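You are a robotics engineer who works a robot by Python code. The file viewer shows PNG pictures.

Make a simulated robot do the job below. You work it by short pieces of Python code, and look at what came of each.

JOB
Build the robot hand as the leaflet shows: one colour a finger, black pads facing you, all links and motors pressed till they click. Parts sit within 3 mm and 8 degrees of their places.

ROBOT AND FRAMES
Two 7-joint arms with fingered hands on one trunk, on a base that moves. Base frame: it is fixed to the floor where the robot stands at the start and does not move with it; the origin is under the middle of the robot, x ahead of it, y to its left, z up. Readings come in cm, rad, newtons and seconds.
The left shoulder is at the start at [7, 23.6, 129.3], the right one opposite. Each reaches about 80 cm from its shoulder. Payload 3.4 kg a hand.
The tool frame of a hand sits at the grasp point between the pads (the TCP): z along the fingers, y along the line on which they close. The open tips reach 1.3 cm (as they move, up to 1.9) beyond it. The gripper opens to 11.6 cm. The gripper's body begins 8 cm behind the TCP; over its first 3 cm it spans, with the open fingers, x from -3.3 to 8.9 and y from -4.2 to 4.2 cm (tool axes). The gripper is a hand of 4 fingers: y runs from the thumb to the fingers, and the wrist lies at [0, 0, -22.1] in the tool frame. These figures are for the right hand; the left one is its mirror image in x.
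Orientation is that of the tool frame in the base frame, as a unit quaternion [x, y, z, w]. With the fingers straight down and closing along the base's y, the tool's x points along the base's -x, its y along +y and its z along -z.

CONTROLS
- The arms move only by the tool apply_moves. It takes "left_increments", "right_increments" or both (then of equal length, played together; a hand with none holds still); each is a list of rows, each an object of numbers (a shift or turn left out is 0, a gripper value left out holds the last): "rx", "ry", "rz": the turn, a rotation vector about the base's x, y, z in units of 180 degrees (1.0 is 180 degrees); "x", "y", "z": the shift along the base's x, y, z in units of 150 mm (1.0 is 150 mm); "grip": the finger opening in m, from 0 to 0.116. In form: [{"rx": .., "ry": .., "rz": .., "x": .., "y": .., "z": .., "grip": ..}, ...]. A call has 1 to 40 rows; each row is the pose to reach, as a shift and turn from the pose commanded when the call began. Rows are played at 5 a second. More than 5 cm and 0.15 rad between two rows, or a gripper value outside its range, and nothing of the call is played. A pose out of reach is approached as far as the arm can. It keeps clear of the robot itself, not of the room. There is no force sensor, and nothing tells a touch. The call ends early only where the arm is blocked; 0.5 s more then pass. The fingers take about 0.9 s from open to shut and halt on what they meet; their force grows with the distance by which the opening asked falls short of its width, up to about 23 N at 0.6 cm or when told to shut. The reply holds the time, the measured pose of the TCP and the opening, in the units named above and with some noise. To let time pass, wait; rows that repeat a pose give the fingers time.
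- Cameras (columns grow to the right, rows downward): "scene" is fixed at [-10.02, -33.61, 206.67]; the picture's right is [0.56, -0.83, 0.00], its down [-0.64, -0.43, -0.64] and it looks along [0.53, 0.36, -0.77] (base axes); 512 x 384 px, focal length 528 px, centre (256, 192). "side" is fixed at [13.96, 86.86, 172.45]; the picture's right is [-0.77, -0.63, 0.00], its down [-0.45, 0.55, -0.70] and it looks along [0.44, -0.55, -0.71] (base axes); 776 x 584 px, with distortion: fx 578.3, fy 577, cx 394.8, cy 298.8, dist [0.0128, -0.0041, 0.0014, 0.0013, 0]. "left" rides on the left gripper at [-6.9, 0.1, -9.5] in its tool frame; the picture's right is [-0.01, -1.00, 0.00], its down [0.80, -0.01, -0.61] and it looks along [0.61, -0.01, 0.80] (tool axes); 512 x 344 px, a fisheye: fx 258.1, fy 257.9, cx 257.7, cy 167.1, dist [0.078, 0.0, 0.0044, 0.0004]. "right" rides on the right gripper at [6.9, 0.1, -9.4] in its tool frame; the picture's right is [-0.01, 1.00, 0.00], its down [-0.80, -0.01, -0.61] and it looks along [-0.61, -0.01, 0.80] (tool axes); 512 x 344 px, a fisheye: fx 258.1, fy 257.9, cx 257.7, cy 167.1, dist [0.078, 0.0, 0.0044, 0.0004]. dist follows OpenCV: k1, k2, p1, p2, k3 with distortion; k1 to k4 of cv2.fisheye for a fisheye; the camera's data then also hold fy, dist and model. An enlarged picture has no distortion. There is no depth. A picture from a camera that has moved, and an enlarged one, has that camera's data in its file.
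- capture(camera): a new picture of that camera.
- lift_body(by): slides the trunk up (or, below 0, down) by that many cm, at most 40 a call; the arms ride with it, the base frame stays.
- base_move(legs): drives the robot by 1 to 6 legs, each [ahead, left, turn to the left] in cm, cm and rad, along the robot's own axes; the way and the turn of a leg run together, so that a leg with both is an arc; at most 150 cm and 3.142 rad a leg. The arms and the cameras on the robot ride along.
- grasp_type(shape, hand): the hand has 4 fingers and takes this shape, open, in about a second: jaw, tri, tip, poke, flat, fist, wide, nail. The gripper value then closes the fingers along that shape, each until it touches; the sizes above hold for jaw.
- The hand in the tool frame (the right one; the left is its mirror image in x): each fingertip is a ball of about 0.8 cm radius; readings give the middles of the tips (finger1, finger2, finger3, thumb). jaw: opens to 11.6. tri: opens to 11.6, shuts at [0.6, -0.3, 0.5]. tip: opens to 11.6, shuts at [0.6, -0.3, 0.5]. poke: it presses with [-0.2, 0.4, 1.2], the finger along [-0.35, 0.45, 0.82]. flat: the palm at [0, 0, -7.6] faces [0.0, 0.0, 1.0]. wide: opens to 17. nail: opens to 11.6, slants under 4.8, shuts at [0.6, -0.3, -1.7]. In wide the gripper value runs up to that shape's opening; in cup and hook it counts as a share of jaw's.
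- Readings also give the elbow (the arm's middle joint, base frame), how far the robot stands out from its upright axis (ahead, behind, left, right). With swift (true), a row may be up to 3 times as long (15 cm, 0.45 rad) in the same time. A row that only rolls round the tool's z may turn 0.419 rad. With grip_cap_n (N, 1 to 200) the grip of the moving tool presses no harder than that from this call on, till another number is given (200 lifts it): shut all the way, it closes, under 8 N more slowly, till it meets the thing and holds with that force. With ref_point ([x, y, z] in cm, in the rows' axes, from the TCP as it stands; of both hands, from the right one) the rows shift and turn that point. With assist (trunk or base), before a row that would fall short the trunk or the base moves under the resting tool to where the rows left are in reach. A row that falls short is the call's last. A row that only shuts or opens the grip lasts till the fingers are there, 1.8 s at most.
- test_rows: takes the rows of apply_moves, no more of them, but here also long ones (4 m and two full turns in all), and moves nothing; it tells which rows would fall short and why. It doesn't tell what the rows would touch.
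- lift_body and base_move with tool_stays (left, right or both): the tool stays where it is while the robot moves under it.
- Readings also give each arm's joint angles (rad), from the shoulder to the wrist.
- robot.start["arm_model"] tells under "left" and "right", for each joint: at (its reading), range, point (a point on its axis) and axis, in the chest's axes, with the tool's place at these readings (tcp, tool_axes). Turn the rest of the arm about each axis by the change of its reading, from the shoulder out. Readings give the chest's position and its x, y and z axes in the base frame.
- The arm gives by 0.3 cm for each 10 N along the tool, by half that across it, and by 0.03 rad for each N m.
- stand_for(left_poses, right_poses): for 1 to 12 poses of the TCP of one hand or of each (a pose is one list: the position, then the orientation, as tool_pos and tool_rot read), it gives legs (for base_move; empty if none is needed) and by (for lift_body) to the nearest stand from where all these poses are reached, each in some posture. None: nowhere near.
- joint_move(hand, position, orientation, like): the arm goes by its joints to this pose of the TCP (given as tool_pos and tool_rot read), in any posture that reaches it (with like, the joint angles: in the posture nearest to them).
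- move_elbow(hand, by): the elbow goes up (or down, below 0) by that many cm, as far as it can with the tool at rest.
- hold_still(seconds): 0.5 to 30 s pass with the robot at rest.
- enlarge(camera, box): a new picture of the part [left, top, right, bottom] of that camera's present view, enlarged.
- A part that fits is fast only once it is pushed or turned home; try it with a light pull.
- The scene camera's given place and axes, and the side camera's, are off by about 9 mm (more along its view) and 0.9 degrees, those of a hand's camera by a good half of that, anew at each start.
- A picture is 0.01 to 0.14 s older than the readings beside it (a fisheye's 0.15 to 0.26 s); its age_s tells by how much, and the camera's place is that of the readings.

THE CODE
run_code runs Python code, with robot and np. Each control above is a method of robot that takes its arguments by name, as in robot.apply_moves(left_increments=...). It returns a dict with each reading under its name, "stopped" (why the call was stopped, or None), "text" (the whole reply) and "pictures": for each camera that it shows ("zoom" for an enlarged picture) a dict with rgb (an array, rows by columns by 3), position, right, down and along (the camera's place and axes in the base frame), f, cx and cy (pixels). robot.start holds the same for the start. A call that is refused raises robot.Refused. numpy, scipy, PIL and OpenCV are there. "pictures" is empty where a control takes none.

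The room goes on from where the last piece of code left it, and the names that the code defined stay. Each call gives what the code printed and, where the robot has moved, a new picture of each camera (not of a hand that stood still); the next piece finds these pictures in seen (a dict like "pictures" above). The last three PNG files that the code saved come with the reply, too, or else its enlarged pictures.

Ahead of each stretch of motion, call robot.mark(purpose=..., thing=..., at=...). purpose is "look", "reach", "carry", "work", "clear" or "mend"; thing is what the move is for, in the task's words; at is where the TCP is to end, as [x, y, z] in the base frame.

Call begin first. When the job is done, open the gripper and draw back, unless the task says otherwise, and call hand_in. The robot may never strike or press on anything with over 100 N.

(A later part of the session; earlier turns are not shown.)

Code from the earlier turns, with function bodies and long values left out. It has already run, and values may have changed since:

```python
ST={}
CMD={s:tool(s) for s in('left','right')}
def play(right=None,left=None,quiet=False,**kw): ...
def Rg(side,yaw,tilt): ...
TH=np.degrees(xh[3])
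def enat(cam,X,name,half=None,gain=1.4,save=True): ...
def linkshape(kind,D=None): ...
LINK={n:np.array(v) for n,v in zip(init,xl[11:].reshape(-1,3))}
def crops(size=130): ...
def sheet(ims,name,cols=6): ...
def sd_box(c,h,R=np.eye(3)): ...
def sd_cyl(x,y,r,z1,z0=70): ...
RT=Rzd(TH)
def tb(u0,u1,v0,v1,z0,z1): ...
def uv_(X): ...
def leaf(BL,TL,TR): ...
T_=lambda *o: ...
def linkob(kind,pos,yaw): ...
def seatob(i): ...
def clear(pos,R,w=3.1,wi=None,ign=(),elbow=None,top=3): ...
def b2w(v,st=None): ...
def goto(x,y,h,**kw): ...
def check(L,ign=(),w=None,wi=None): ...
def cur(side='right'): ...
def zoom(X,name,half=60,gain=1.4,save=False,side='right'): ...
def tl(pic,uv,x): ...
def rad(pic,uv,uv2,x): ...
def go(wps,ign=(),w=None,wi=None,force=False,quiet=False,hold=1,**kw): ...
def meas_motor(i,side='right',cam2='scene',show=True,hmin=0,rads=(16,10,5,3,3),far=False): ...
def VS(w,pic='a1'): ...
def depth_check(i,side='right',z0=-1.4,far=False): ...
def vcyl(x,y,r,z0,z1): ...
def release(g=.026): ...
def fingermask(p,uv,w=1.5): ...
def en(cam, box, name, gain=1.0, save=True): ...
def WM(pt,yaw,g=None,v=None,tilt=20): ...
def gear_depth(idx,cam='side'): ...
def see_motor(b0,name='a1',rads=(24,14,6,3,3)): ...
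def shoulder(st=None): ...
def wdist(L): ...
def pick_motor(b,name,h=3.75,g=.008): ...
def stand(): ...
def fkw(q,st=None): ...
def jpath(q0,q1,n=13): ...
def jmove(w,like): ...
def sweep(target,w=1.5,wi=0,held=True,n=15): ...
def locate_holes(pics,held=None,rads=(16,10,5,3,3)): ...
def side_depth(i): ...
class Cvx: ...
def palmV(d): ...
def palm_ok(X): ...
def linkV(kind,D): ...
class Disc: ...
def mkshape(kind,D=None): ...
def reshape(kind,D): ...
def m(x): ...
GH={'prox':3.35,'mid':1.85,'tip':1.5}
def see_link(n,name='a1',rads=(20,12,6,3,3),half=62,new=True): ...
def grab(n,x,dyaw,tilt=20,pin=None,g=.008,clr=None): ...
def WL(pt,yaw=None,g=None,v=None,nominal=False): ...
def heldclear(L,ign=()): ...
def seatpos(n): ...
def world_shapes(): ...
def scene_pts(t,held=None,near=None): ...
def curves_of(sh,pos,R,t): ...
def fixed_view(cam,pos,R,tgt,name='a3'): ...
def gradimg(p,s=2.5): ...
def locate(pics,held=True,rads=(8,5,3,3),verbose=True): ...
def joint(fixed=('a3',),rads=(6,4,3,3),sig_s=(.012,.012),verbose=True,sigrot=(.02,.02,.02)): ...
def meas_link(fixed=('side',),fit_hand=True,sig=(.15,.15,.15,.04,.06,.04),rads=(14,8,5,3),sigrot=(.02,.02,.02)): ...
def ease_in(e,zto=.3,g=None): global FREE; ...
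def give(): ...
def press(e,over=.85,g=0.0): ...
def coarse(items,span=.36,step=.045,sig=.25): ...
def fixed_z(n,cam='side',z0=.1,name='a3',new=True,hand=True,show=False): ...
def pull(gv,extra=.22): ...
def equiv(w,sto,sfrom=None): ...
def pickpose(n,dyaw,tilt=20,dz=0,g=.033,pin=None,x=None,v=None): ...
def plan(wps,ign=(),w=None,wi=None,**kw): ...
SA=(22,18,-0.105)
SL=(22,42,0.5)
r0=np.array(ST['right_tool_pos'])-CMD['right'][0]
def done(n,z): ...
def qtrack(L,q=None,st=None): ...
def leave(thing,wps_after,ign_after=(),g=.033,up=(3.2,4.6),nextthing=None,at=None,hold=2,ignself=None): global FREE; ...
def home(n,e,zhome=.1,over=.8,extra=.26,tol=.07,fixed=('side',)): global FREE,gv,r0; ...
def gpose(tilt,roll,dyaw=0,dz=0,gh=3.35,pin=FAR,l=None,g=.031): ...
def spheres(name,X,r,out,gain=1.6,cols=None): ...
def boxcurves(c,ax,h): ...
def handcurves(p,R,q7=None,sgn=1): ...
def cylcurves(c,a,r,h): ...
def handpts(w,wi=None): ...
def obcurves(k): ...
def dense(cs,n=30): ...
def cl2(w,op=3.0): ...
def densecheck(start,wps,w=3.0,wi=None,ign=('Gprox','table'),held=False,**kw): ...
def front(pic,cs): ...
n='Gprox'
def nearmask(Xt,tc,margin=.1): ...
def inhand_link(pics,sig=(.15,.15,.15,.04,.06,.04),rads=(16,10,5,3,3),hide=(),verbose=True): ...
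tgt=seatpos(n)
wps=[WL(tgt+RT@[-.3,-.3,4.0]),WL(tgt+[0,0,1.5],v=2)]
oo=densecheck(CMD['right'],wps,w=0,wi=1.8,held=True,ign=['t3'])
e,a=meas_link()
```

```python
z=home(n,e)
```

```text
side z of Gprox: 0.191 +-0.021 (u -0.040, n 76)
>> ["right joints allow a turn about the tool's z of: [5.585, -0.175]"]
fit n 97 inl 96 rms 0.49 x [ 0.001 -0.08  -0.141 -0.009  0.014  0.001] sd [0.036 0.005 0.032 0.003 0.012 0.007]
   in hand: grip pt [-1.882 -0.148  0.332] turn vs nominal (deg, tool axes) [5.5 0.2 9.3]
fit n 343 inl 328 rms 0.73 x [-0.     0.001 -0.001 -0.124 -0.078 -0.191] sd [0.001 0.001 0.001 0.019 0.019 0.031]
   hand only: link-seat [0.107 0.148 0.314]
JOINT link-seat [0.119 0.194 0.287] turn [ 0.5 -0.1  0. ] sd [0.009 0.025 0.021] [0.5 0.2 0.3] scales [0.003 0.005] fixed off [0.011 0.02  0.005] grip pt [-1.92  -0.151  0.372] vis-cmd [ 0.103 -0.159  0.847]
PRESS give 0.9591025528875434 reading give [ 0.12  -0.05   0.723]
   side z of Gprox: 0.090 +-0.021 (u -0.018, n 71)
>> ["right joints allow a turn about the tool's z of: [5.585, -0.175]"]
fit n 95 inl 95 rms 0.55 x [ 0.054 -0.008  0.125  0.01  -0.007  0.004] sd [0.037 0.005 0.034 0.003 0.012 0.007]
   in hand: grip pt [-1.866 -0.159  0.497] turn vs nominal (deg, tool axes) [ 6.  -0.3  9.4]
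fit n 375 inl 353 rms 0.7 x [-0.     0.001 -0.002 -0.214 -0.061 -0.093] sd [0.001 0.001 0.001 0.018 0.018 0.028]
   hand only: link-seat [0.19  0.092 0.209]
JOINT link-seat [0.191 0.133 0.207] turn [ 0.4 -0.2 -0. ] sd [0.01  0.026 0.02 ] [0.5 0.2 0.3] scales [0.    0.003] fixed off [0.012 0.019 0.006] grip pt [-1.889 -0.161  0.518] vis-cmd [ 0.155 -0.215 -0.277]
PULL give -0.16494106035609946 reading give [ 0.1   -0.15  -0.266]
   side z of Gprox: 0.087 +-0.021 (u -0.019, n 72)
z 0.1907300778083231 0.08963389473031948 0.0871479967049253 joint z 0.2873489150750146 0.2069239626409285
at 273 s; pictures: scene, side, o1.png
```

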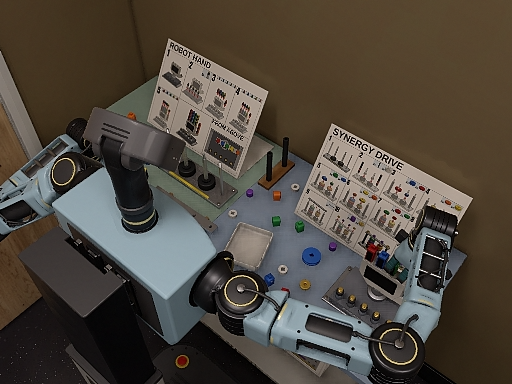

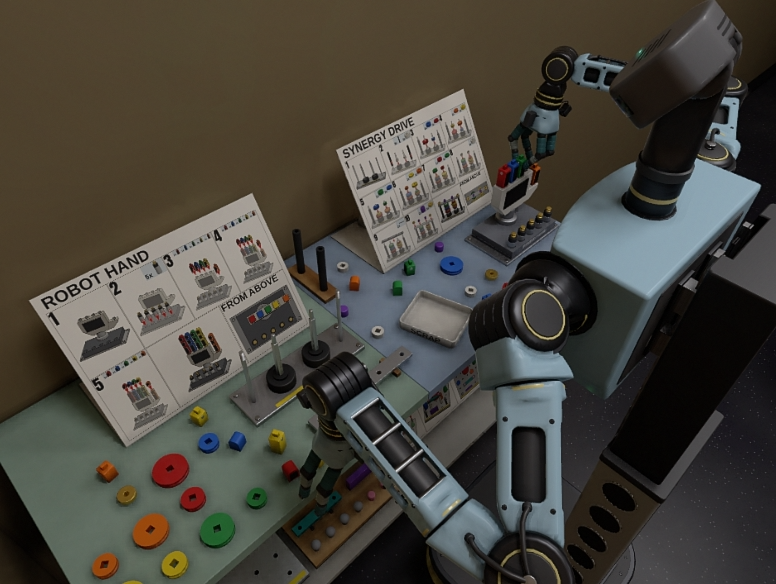

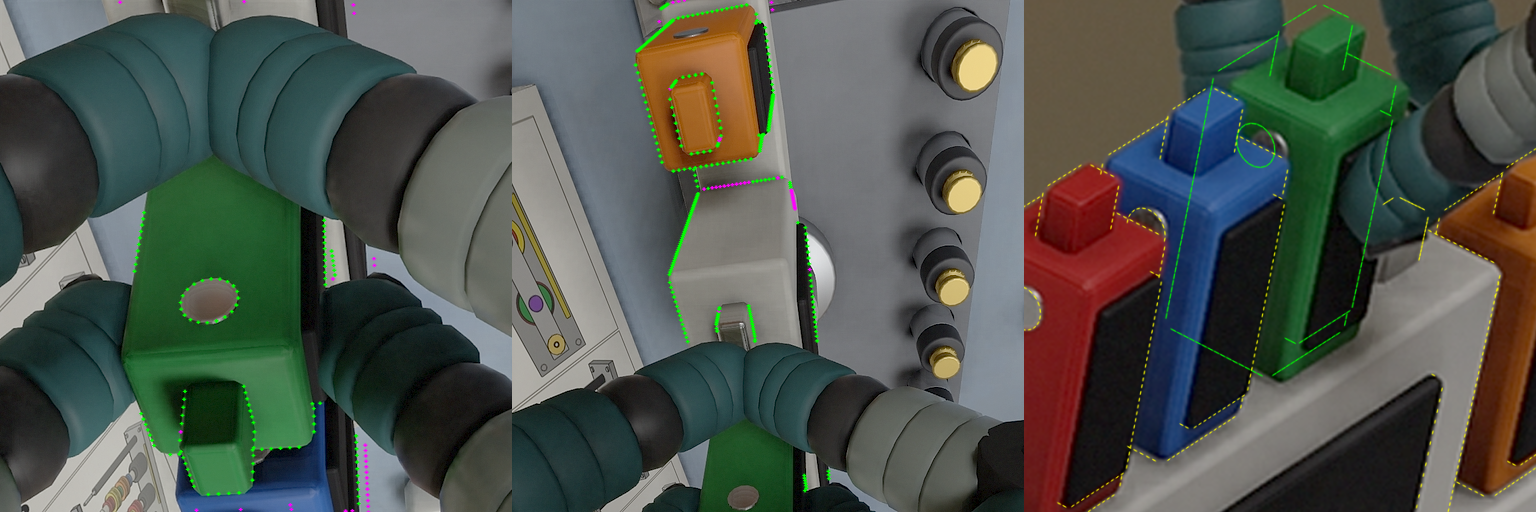

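```python
done('Gprox',.09)
n='Yprox'; wp=pickpose(n,-90,20); print('pick clear',clear(wp[0],wp[1],3.3,ign=[n,'table']))
for dz in (3,6,9,12,15,17): w=pickpose(n,-90,20,dz=dz); print(dz,clear(w[0],w[1],3.3,ign=[n,'table'],top=2))
wh=pickpose(n,-90,dz=16.5); we=equiv(wh,SL); print(wh[0],we[0])
sv=CMD['right']; CMD['right']=we[:2]; sweep(SL,3.3,3.3,held=False,n=40); CMD['right']=sv
p0,R0c=CMD['right']
wmid=(np.array([63.5,-14,105.]),Rg('right',40,15),.033)
for o in densecheck(CMD['right'],[(p0+[0,0,3.2],R0c,.033,2.5),(p0+[0,0,5.2],R0c,.033),wmid,we],w=3.3,ign=['Gprox']): print(o)
```

```text
pick clear [(2.2, 'Rtip', 'near'), (2.34, 'Btip', 'idle'), (2.74, 'plate', 'idle')]
3 [(3.95, 'Rtip', 'near'), (4.63, 'Btip', 'idle')]
6 [(4.78, 'pole2', 'idle'), (6.28, 'shaft1', 'idle')]
9 [(4.93, 'pole2', 'idle'), (6.41, 'shaft1', 'idle')]
12 [(5.2, 'pole2', 'idle'), (7.48, 'shaft1', 'idle')]
15 [(6.11, 'pole2', 'idle'), (9.27, 'shaft1', 'idle')]
17 [(7.3, 'pole2', 'idle'), (10.25, 'shaft1', 'idle')]
[ 63.925  58.771 101.036] [ 66.58    8.69  101.036]
sweep to [ 63.925  58.771 101.036] (3.97, 'pole1', 'near') None
(array([ 64.8, -24.7, 100.7]), (1.13, 'Bprox', 'idle'), None)
(array([ 64.8, -24.6, 103.5]), (1.44, 'Bprox', 'idle'), None)
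(array([ 64.6, -23.2, 104.7]), (3.04, 'Bprox', 'idle'), None)
(array([ 64.3, -21.1, 104.8]), (3.35, 'Bprox', 'idle'), None)
(array([ 64.1, -19. , 104.9]), (2.61, 'Bprox', 'near'), None)
(array([ 63.8, -16.9, 104.9]), (2.43, 'Bprox', 'near'), None)
(array([ 63.6, -14.8, 105. ]), (2.52, 'Bprox', 'near'), None)
(array([ 63.8, -12. , 104.7]), (2.61, 'Rprox', 'near'), None)
(array([ 64.2,  -8.8, 104.1]), (3.12, 'Rprox', 'near'), None)
(array([ 64.6,  -5.6, 103.5]), (4.97, 'Rprox', 'near'), None)
(array([ 65.1,  -2.4, 103. ]), (7.2, 'Rprox', 'near'), None)
(array([ 65.5,   0.7, 102.4]), (9.4, 'Rprox', 'near'), None)
(array([ 65.9,   3.9, 101.9]), (12.16, 'Rprox', 'near'), None)
(array([ 66.4,   7.1, 101.3]), (15.29, 'Rprox', 'near'), None)
(array([ 66.6,   8.7, 101. ]), (16.37, 'tray', 'near'), None)
at 273 s; pictures: none, as the robot has not moved
```

```python
leave('green base link',[wmid,we],[],g=.033,up=(3.2,5.2),nextthing='yellow base link',at=wp[0],hold=0)
fixed_z('Gprox',hand=False); enat('side',seatpos('Gprox')+[0,0,2],'o2')
assert sweep(SL,3.3,3.3,held=False,n=40)
goto(*SL)
go([pickpose(n,-90,dz=2.8)],ign=[n],hold=2)
x=see_link(n); print(x)
```

```text
rows 15 clearance ((1.19, 'Bprox', 'idle'), 0) | every row is in reach
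own [0.55, 2.36, 3.0, 2.4, 2.49, 3.45]
arm (1.19, 'Bprox', 'idle') q end [ 1.69  0.51 -1.65  2.01  1.31 -1.53  0.06] max ik err 0.0
>> ["right joints allow a turn about the tool's z of: [5.585, -0.175]"]
>> ["right joints allow a turn about the tool's z of: [3.142, -2.967]"]
right pos [ 66.58   8.65 100.98] err [-0.   -0.04 -0.06] roterr deg [ 0.03 -0.05  0.08] w 3.26 
   tips [[1.87, 2.35, 0.51], [-1.88, 2.48, 0.45], [-1.94, -2.52, 0.5], [1.89, -2.47, 0.49]] 
   q [1.74, 0.506, -1.696, 1.998, 1.339, -1.482, 0.054] elbow [50.64, -18.76, 124.48]
t 280.9 base [22.46, 18.29, -0.095] chest [22.18, 18.44, 120.61] stopped None
   side z of Gprox: 0.085 +-0.020 (u -0.017, n 97)
sweep to [ 63.919  58.779 101.036] (3.97, 'pole1', 'near') None
base [21.73, 41.73, 0.492] t 283.4 None right [64.05, 59.01, 100.93]
rows 7 clearance ((3.8, 'Rtip', 'near'), 4) | every row is in reach
>> ["right joints allow a turn about the tool's z of: [4.014, -3.316]"]
right pos [63.77 58.68 87.25] err [-0.15 -0.09 -0.09] roterr deg [-0.04 -0.06 -0.36] w 3.26 
   tips [[1.87, 2.35, 0.51], [-1.88, 2.48, 0.45], [-1.94, -2.52, 0.5], [1.89, -2.47, 0.49]] 
   q [1.518, 0.45, -1.902, 1.923, 1.035, -1.293, 0.161] elbow [66.2, 28.53, 117.97]
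t 284.9 base [21.73, 41.74, 0.492] chest [21.73, 42.38, 120.42] stopped None
fit n 219 inl 219 rms 0.62 x [ 62.34   58.159  80.014 111.801] sd [0.014 0.005 0.02  0.309]
[ 62.34   58.159  80.014 111.801]
at 285 s; pictures: scene, right, left, side, o2.png, o1.png
```

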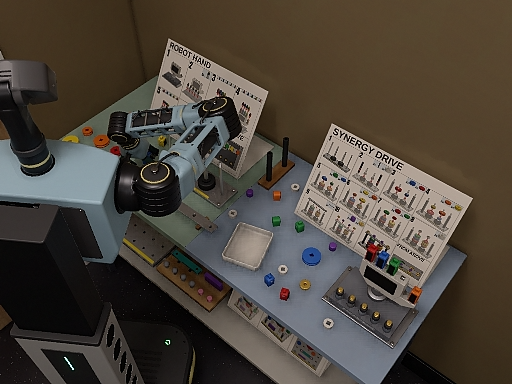

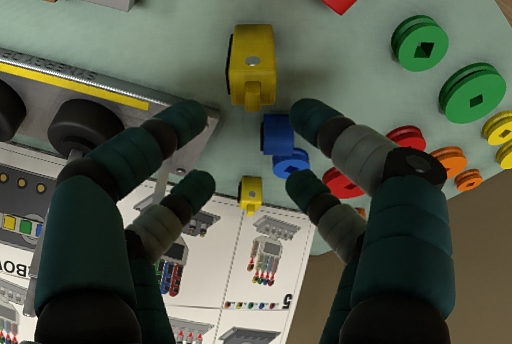

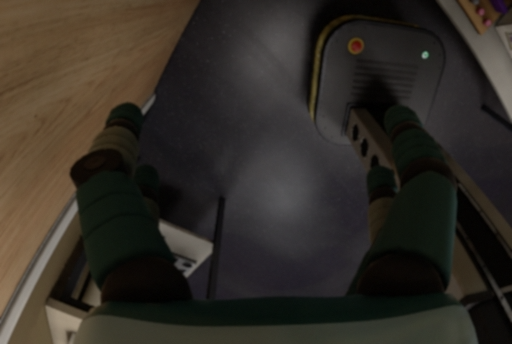

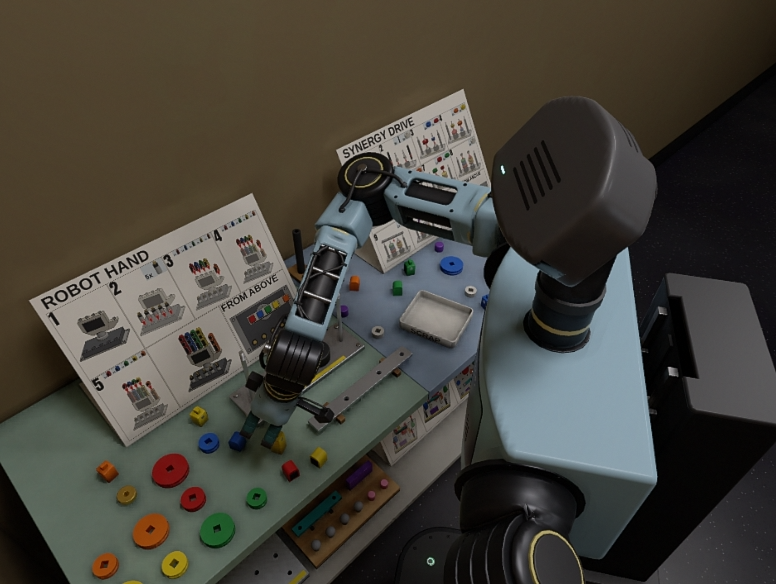

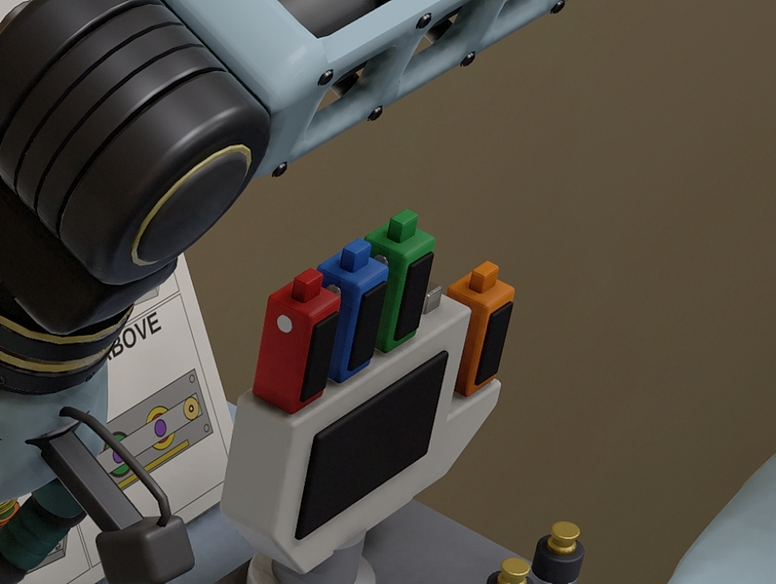

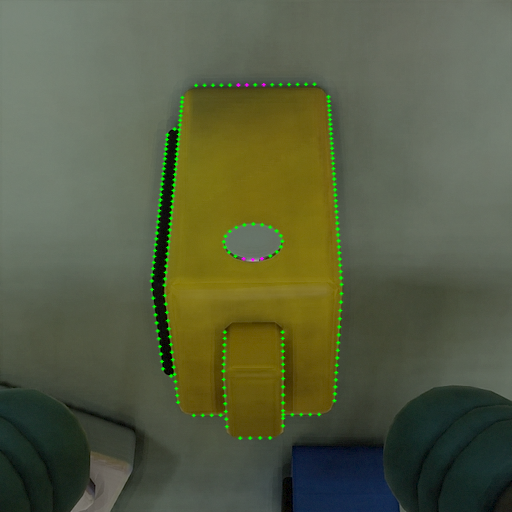

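```python
zoom(np.array([*LINK['Btip'][:2],81.5]),'tipB',32); zoom(np.array([*LINK['Ymid'][:2],81.5]),'midY',25)
ok=grab(n,x,-90,20); assert ok
tgt=seatpos(n); robot.mark(purpose='carry',thing='yellow base link',at=[float(v) for v in WL(tgt,nominal=True)[0]])
p0,R0c=CMD['right']
go([(p0+[0,0,3],R0c,0.0,2.5),(p0+[0,0,18],R0c,0.0)],w=1.8,wi=0,hold=0,quiet=True)
assert sweep(SA,1.8,0,n=40)
goto(*SA)
wps=[WL(tgt+RT@[-6,9,5.8],yaw=TH+25,nominal=True),WL(tgt+RT@[-3.5,0,4.6],nominal=True),WL(tgt+RT@[-.3,0,3.2],nominal=True),WL(tgt+[0,0,1.45],nominal=True,v=2)]
oo=densecheck(CMD['right'],wps,w=1.8,wi=0,held=True,ign=['t4'])
for o in oo: print(o)
assert min(o[1][0] for o in oo)>.7 and min(o[2][0] for o in oo)>.7
go(wps,w=1.8,wi=0,hold=2)
e,a=meas_link()
```

```text
move [ 0.042  0.149 -2.901]
rows 4 clearance ((2.18, 'Rtip', 'near'), 3) | every row is in reach
>> ["right joints allow a turn about the tool's z of: [4.014, -3.491]"]
>> ["right joints allow a turn about the tool's z of: [4.014, -3.491]"]
width 1.67 [[1.96, 1.65, 0.5], [-1.91, 0.44, 0.05], [-1.9, -0.52, 0.01], [1.89, -1.62, 0.38]]
rows 6 clearance ((3.15, 'Rtip', 'near'), 0) | every row is in reach
>> ["right joints allow a turn about the tool's z of: [2.967, -2.967]"]
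sweep to [ 66.589   8.464 102.434] (5.19, 'pole1', 'near') (2.8, 'pole1')
base [21.95, 18.8, -0.099] t 291.1 None right [66.24, 9.28, 102.36]
(array([ 65.9,   7.7, 102.6]), (17.75, 'tray', 'near'), (15.39, 'tray'))
(array([ 65.2,   4.4, 102.9]), (16.4, 'Rprox', 'idle'), (16.24, 'tray'))
(array([ 64.5,   1.2, 103.3]), (13.87, 'Rprox', 'idle'), (16.61, 'Rprox'))
(array([ 63.8,  -2. , 103.7]), (11.75, 'Rprox', 'idle'), (13.63, 'Rprox'))
(array([ 63.2,  -5.2, 104.1]), (9.18, 'Rprox', 'idle'), (10.75, 'Rprox'))
(array([ 62.5,  -8.5, 104.5]), (6.84, 'Rprox', 'idle'), (8.05, 'Rprox'))
(array([ 61.8, -11.7, 104.9]), (5.45, 'Rprox', 'idle'), (5.77, 'Rprox'))
(array([ 61.1, -14.9, 105.3]), (4.94, 'Rprox', 'idle'), (3.88, 'Rprox'))
(array([ 60.6, -18.1, 105.6]), (4.58, 'Rprox', 'near'), (3.68, 'Rprox'))
(array([ 60.7, -20.7, 105.4]), (4.05, 'Bprox', 'near'), (3.13, 'Bprox'))
(array([ 60.9, -23.3, 105. ]), (3.36, 'Gprox', 'near'), (2.41, 'Gprox'))
(array([ 61.2, -25.9, 104.7]), (2.69, 'Gprox', 'near'), (1.78, 'Gprox'))
(array([ 62.7, -27.5, 103.9]), (2.24, 'Gprox', 'near'), (0.95, 'Gprox'))
(array([ 64.6, -27.7, 102.2]), (1.55, 'Gprox', 'near'), (0.98, 'Gprox'))
(array([ 64.8, -27.8, 101.3]), (1.3, 'Gprox', 'near'), (0.98, 'Gprox'))
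rows 17 clearance ((1.3, 'Gprox', 'near'), 14) | every row is in reach
>> ["right joints allow a turn about the tool's z of: [2.443, -3.491]"]
right pos [ 64.87 -27.95 101.33] err [ 0.05 -0.19 -0.  ] roterr deg [-0.23  0.01 -0.04] w 1.63 
   tips [[1.96, 1.65, 0.5], [-1.91, 0.65, -0.04], [-1.9, -0.52, 0.01], [1.89, -1.62, 0.38]] 
   q [1.782, 1.19, -1.772, 1.744, 1.34, -1.733, 0.524] elbow [36.94, -30.61, 122.69]
t 295.2 base [21.96, 18.79, -0.099] chest [22.04, 18.83, 120.43] stopped None
fit n 126 inl 126 rms 0.42 x [ 0.033  0.102 -0.224  0.036 -0.007  0.009] sd [0.015 0.005 0.025 0.004 0.01  0.006]
   in hand: grip pt [1.913 0.172 0.226] turn vs nominal (deg, tool axes) [ 2.1 -0.4  0.5]
fit n 308 inl 298 rms 0.76 x [-0.    -0.     0.    -0.062 -0.192 -0.14 ] sd [0.001 0.001 0.001 0.011 0.013 0.015]
   hand only: link-seat [-0.052 -0.264  1.575]
JOINT link-seat [-0.05  -0.216  1.591] turn [-0.5  1.6 -1.2] sd [0.006 0.017 0.015] [0.4 0.1 0.3] scales [-0.004  0.002] fixed off [0.013 0.017 0.018] grip pt [1.938 0.173 0.188] vis-cmd [-0.088 -0.32  -0.077]
at 295 s; pictures: scene, right, left, side, o1.png
```

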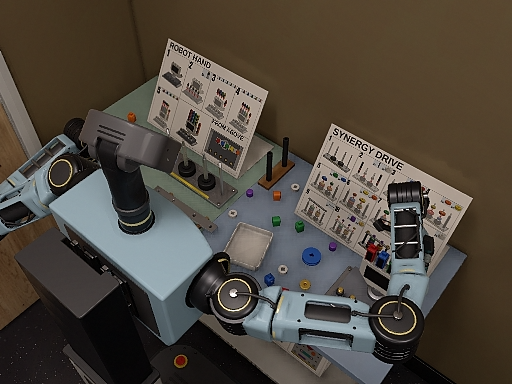

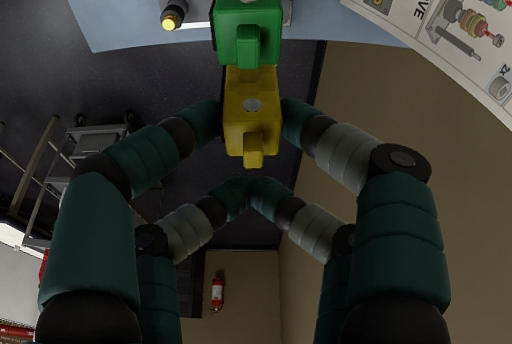

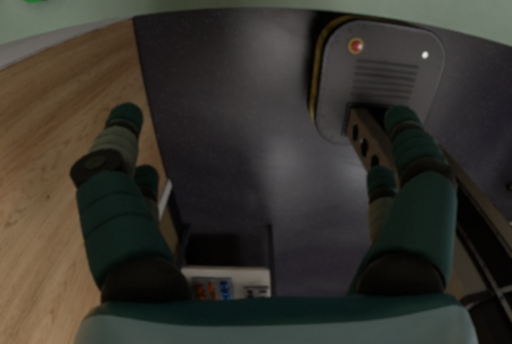

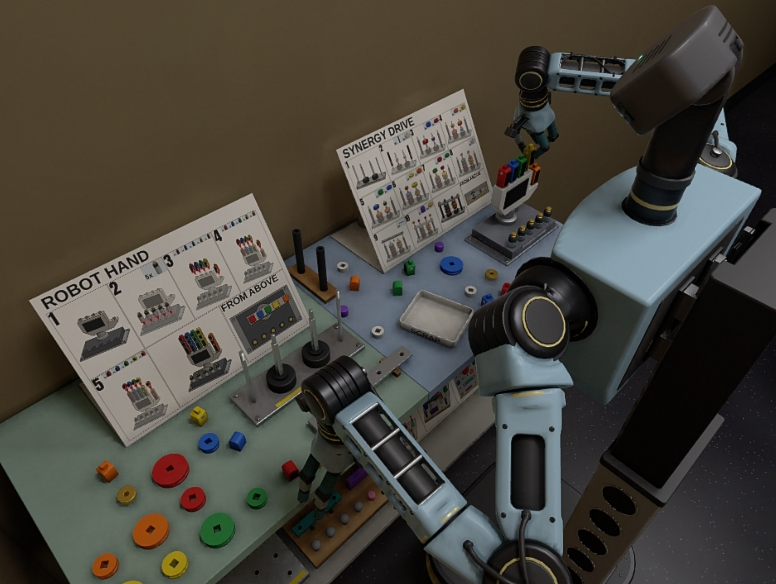

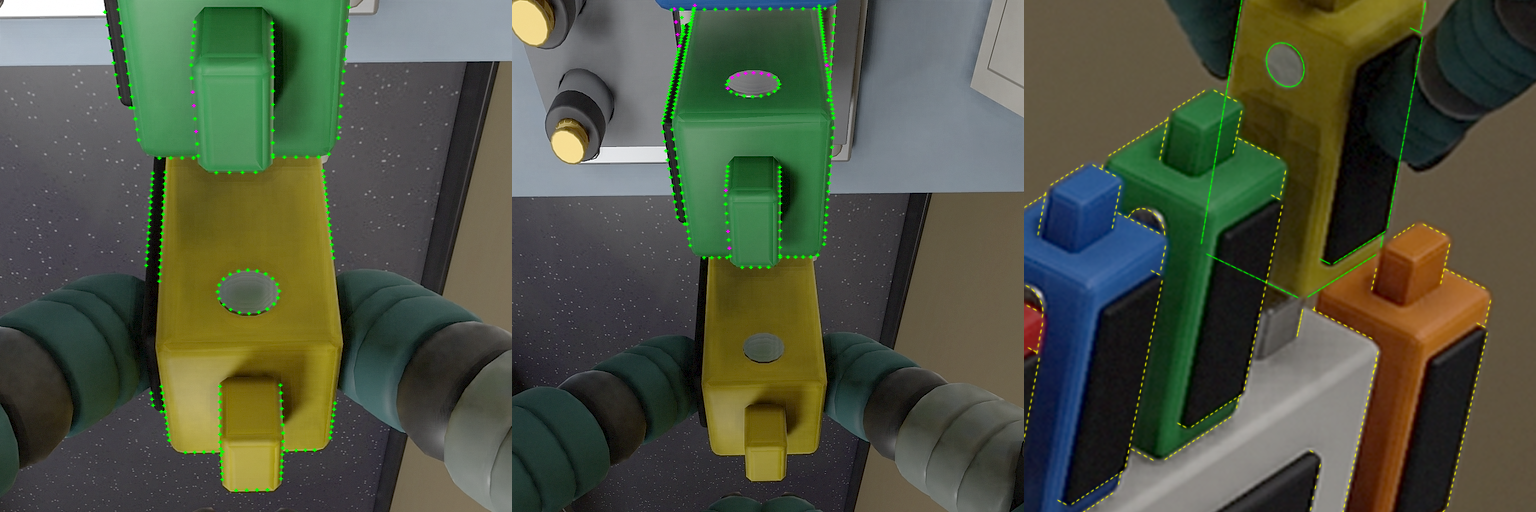

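```python
robot.mark(purpose='work',thing='yellow base link',at=[float(v) for v in WL(tgt)[0]])
go([VS(WL(tgt+[0,0,1.15]))],n=2,hold=2,w=1.8,wi=0,quiet=True)
e,a=meas_link()
if np.abs(e[:2]).max()<.17 and np.abs(a).max()<1.5 and e[2]>.98:
    ease_in(e*[.9,.9,1]); e,a=meas_link(); print('give',give())
```

```text
rows 4 clearance ((1.05, 'Gprox', 'near'), 1) | every row is in reach
>> ["right joints allow a turn about the tool's z of: [2.443, -3.491]"]
fit n 101 inl 101 rms 0.41 x [-0.02  -0.001  0.028 -0.001  0.012 -0.001] sd [0.021 0.006 0.03  0.005 0.011 0.006]
   in hand: grip pt [1.918 0.173 0.217] turn vs nominal (deg, tool axes) [2.1 0.4 0.5]
fit n 320 inl 313 rms 0.78 x [-0.    -0.     0.001  0.017 -0.154 -0.007] sd [0.001 0.001 0.001 0.011 0.012 0.015]
   hand only: link-seat [0.036 0.193 1.197]
JOINT link-seat [0.039 0.175 1.183] turn [ 0.7 -0.1 -0.2] sd [0.006 0.018 0.017] [0.4 0.2 0.3] scales [-0.001  0.001] fixed off [0.015 0.018 0.015] grip pt [1.92  0.172 0.22 ] vis-cmd [-0.051 -0.163 -0.03 ]
at 296 s; pictures: scene, right, side, o1.png
```

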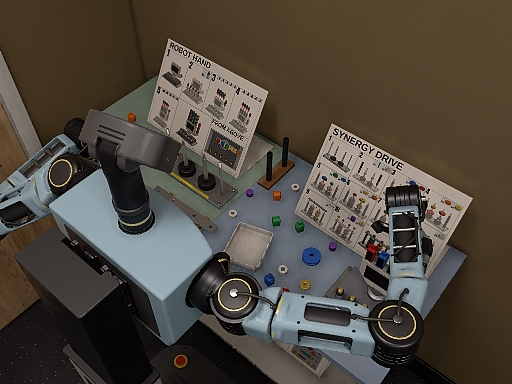

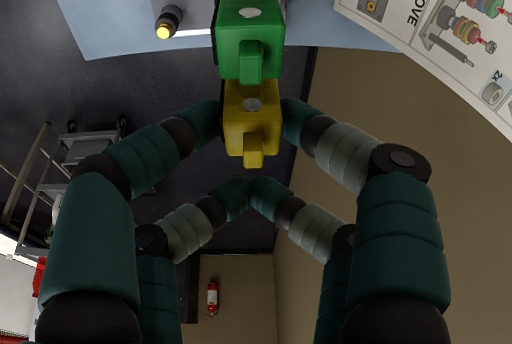

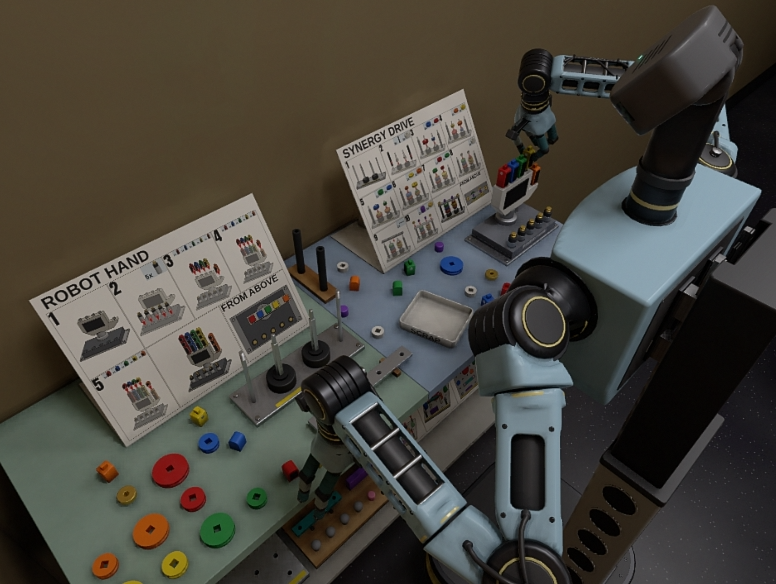

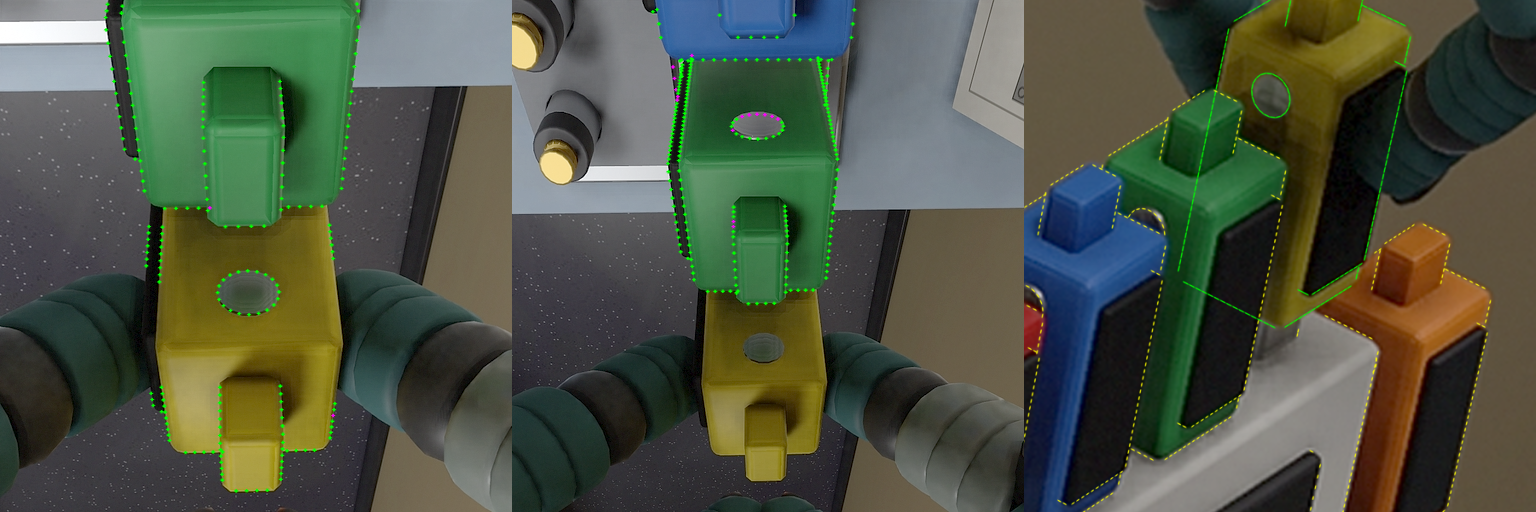

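```python
ease_in(e); e,a=meas_link(); print('give',give())
```

```text
>> ["right joints allow a turn about the tool's z of: [2.443, -3.491]"]
fit n 77 inl 77 rms 0.43 x [-0.004 -0.014 -0.014 -0.005  0.02   0.001] sd [0.032 0.009 0.043 0.007 0.013 0.007]
   in hand: grip pt [1.916 0.159 0.206] turn vs nominal (deg, tool axes) [1.8 1.3 0.5]
fit n 322 inl 307 rms 0.79 x [-0.001 -0.001  0.001 -0.015 -0.179  0.012] sd [0.001 0.001 0.001 0.01  0.01  0.012]
   hand only: link-seat [-0.031 -0.007  0.478]
JOINT link-seat [-0.02  -0.025  0.425] turn [ 2.2 -0.4 -0.1] sd [0.007 0.021 0.018] [0.5 0.2 0.3] scales [0.004 0.001] fixed off [0.015 0.018 0.015] grip pt [1.894 0.157 0.266] vis-cmd [-0.081 -0.234  0.128]
give 0.157893916751064
at 298 s; pictures: scene, right, side, o1.png
```

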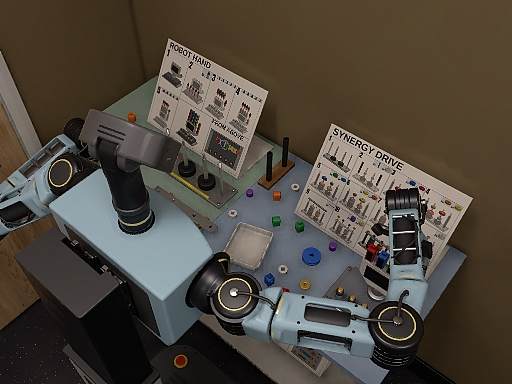

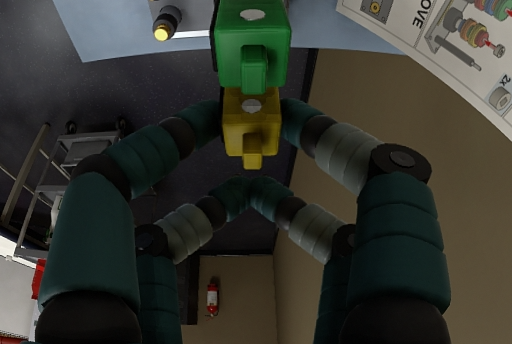

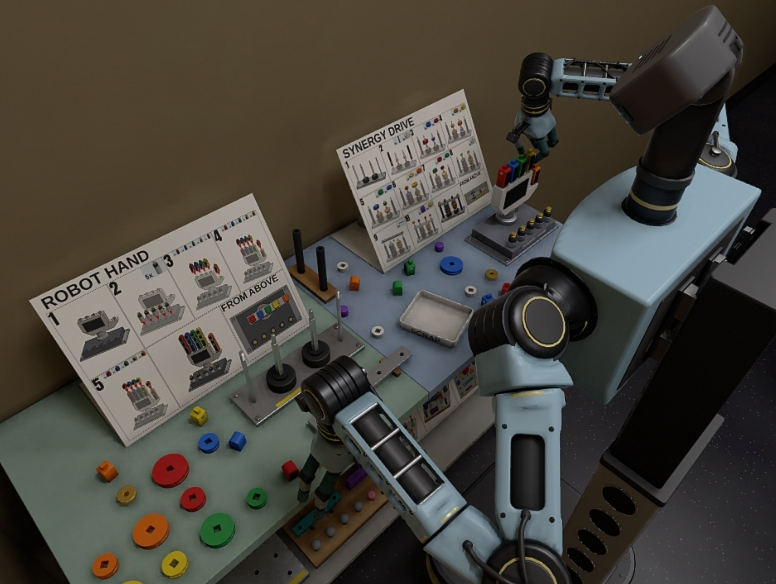

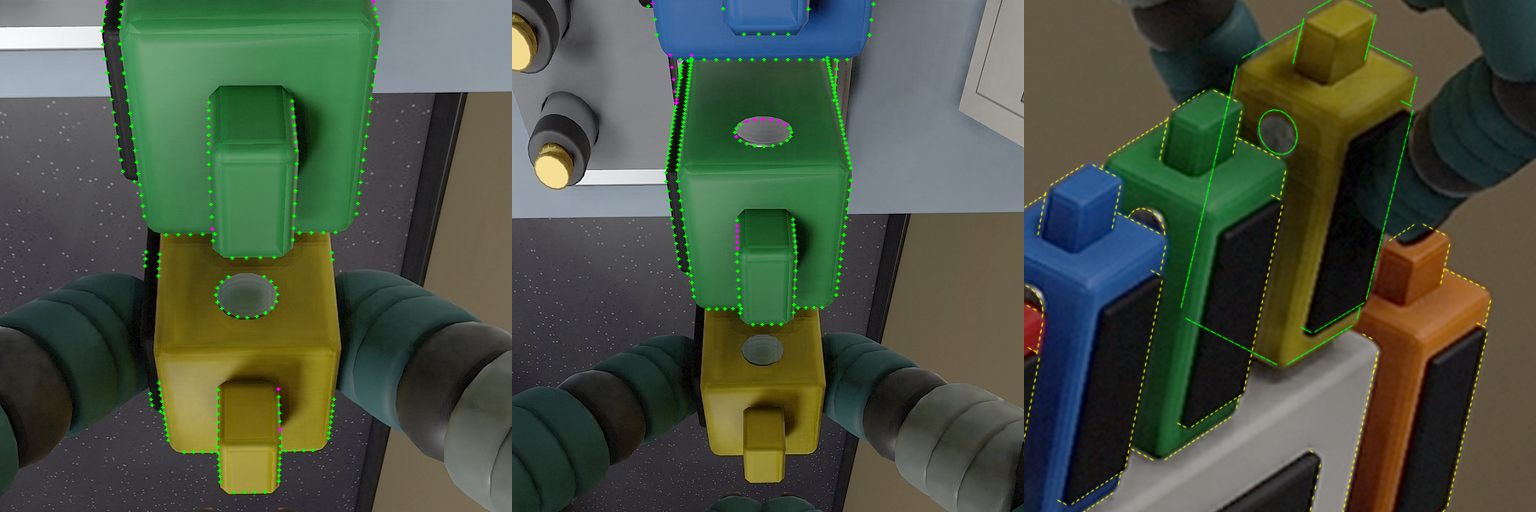

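```python
LAT=np.zeros(3)
def press(e,over=.85,g=0.0):
    global LAT
    p,R=CMD['right']; d=RT@LAT; dz=-e[2]-over; LAT=np.zeros(3)
    L=[(p+d+[0,0,dz*f],R,g) for f in (.2,.6,1,1)]; play(right=L,quiet=True)
def latfix(n,e,a,k=.8):
    """sideways shift of the hand that brings the grip point over the seat"""
    h=GH[n[1:]]; a=np.radians(a); return -k*np.array([e[0]+h*a[1],e[1]-h*a[0],0])
LAT=latfix(n,e,a); print(LAT)
z=home(n,e)
```

```text
[ 0.035  0.122 -0.   ]
   side z of Yprox: 0.385 +-0.024 (u -0.069, n 84)
>> ["right joints allow a turn about the tool's z of: [2.443, -3.491]"]
fit n 67 inl 67 rms 0.47 x [-0.073  0.022 -0.156  0.013 -0.029 -0.011] sd [0.035 0.011 0.044 0.007 0.019 0.01 ]
   in hand: grip pt [1.821 0.179 0.11 ] turn vs nominal (deg, tool axes) [ 2.4 -0.  -0.1]
fit n 348 inl 340 rms 0.81 x [-0.    -0.001 -0.    -0.033 -0.16  -0.075] sd [0.001 0.001 0.001 0.009 0.01  0.012]
   hand only: link-seat [0.005 0.051 0.128]
JOINT link-seat [0.008 0.021 0.11 ] turn [ 0.4 -0.   0.2] sd [0.008 0.025 0.019] [0.6 0.3 0.4] scales [-0.001  0.001] fixed off [0.016 0.019 0.012] grip pt [1.811 0.178 0.126] vis-cmd [-0.081 -0.172  0.875]
PRESS give 0.7476022905008222 reading give [-0.157 -0.018  0.875]
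   side z of Yprox: 0.081 +-0.020 (u -0.014, n 75)
>> ["right joints allow a turn about the tool's z of: [2.443, -3.491]"]
fit n 67 inl 67 rms 0.46 x [0.045 0.008 0.019 0.001 0.004 0.008] sd [0.035 0.011 0.045 0.007 0.019 0.01 ]
   in hand: grip pt [1.856 0.186 0.145] turn vs nominal (deg, tool axes) [ 2.4 -0.   0.3]
fit n 345 inl 331 rms 0.81 x [-0.    -0.001  0.    -0.114 -0.038 -0.04 ] sd [0.001 0.001 0.001 0.009 0.01  0.012]
   hand only: link-seat [-0.017  0.043  0.13 ]
JOINT link-seat [-0.003  0.027  0.118] turn [0.4 0.2 0. ] sd [0.008 0.026 0.019] [0.6 0.3 0.4] scales [-0.002  0.002] fixed off [0.016 0.019 0.012] grip pt [1.846 0.187 0.16 ] vis-cmd [-0.081 -0.187 -0.075]
PULL give -0.20251820903870055 reading give [-0.127  0.092  0.078]
   side z of Yprox: 0.089 +-0.020 (u -0.012, n 72)
z 0.3851544106854735 0.08128864922190909 0.08928799485542653 joint z 0.11016479011784952 0.11799716555394468
at 300 s; pictures: scene, right, side, o1.png
```

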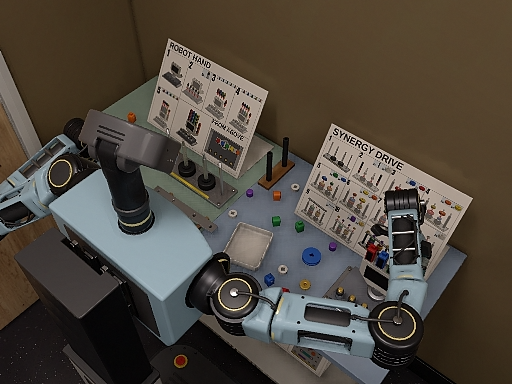

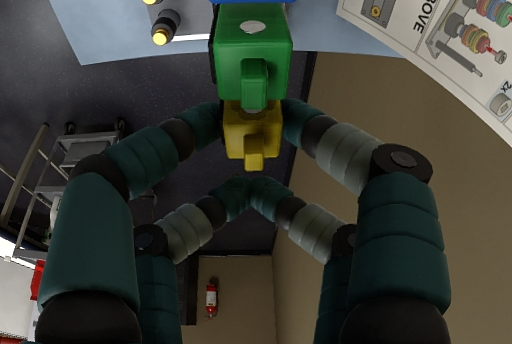

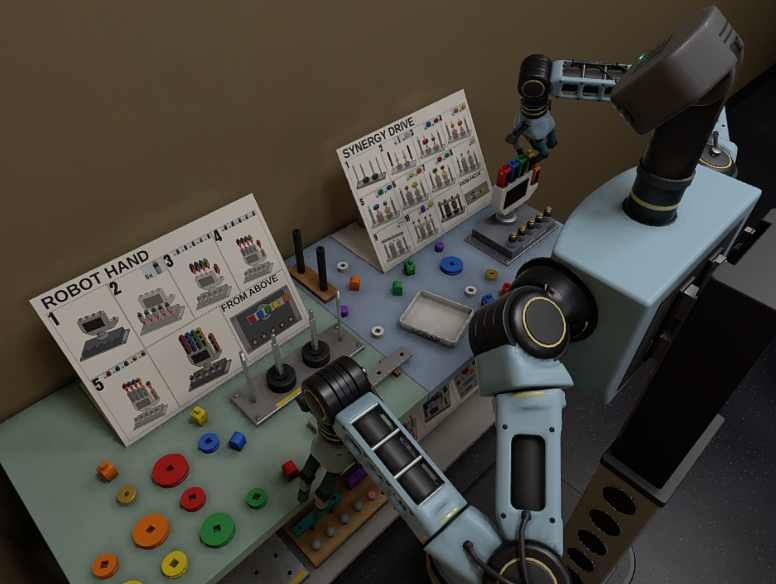

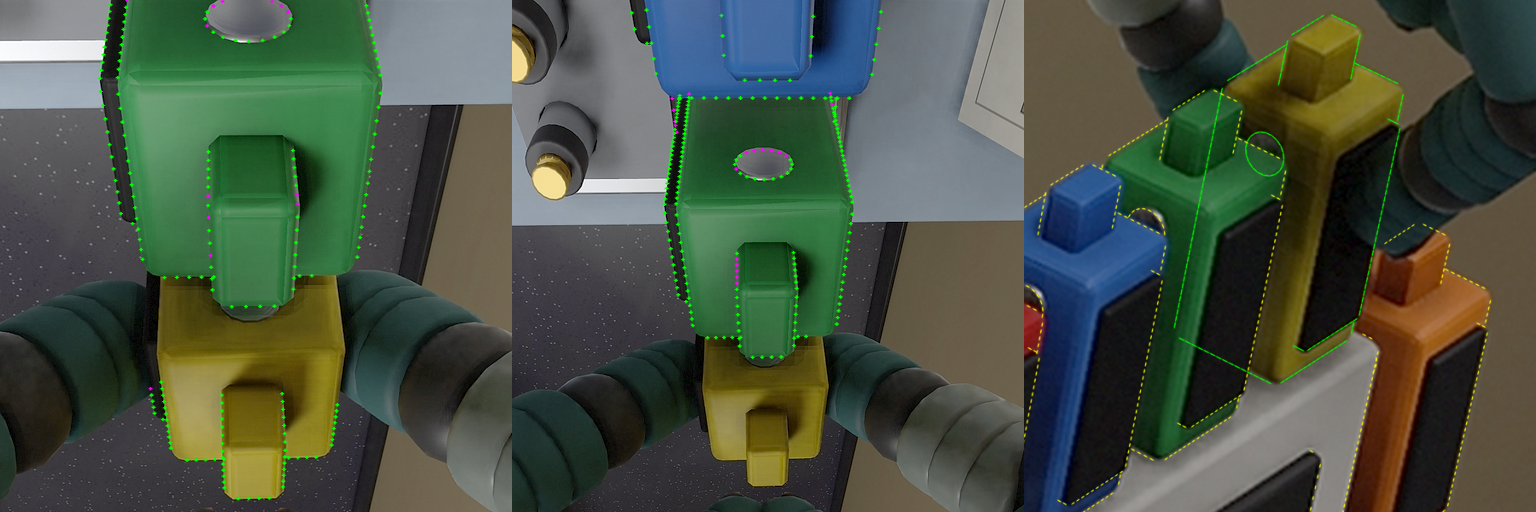

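```python
pull(0,.16)
e3,a3=meas_link(); print('PULL give',give(),'reading give',(np.array(ST['right_tool_pos'])-CMD['right'][0]-r0),r0); z2=fixed_z(n)
```

```text
>> ["right joints allow a turn about the tool's z of: [2.443, -3.491]"]
fit n 66 inl 66 rms 0.4 x [ 0.044 -0.012  0.036  0.001  0.005  0.004] sd [0.035 0.011 0.045 0.007 0.019 0.01 ]
   in hand: grip pt [1.89  0.175 0.196] turn vs nominal (deg, tool axes) [2.4 0.2 0.6]
fit n 345 inl 338 rms 0.79 x [-0.    -0.001  0.001  0.023 -0.171 -0.142] sd [0.001 0.001 0.001 0.009 0.01  0.012]
   hand only: link-seat [-0.008  0.044  0.13 ]
JOINT link-seat [0.002 0.03  0.117] turn [ 0.4  0.  -0.1] sd [0.008 0.026 0.02 ] [0.6 0.3 0.4] scales [-0.002  0.001] fixed off [0.016 0.019 0.012] grip pt [1.881 0.175 0.208] vis-cmd [-0.072 -0.2   -0.172]
PULL give -0.2999145970819228 reading give [-0.127  0.092 -0.052] [ 0.072 -0.095  0.001]
   side z of Yprox: 0.090 +-0.020 (u -0.012, n 72)
at 300 s; pictures: scene, side, o1.png
```

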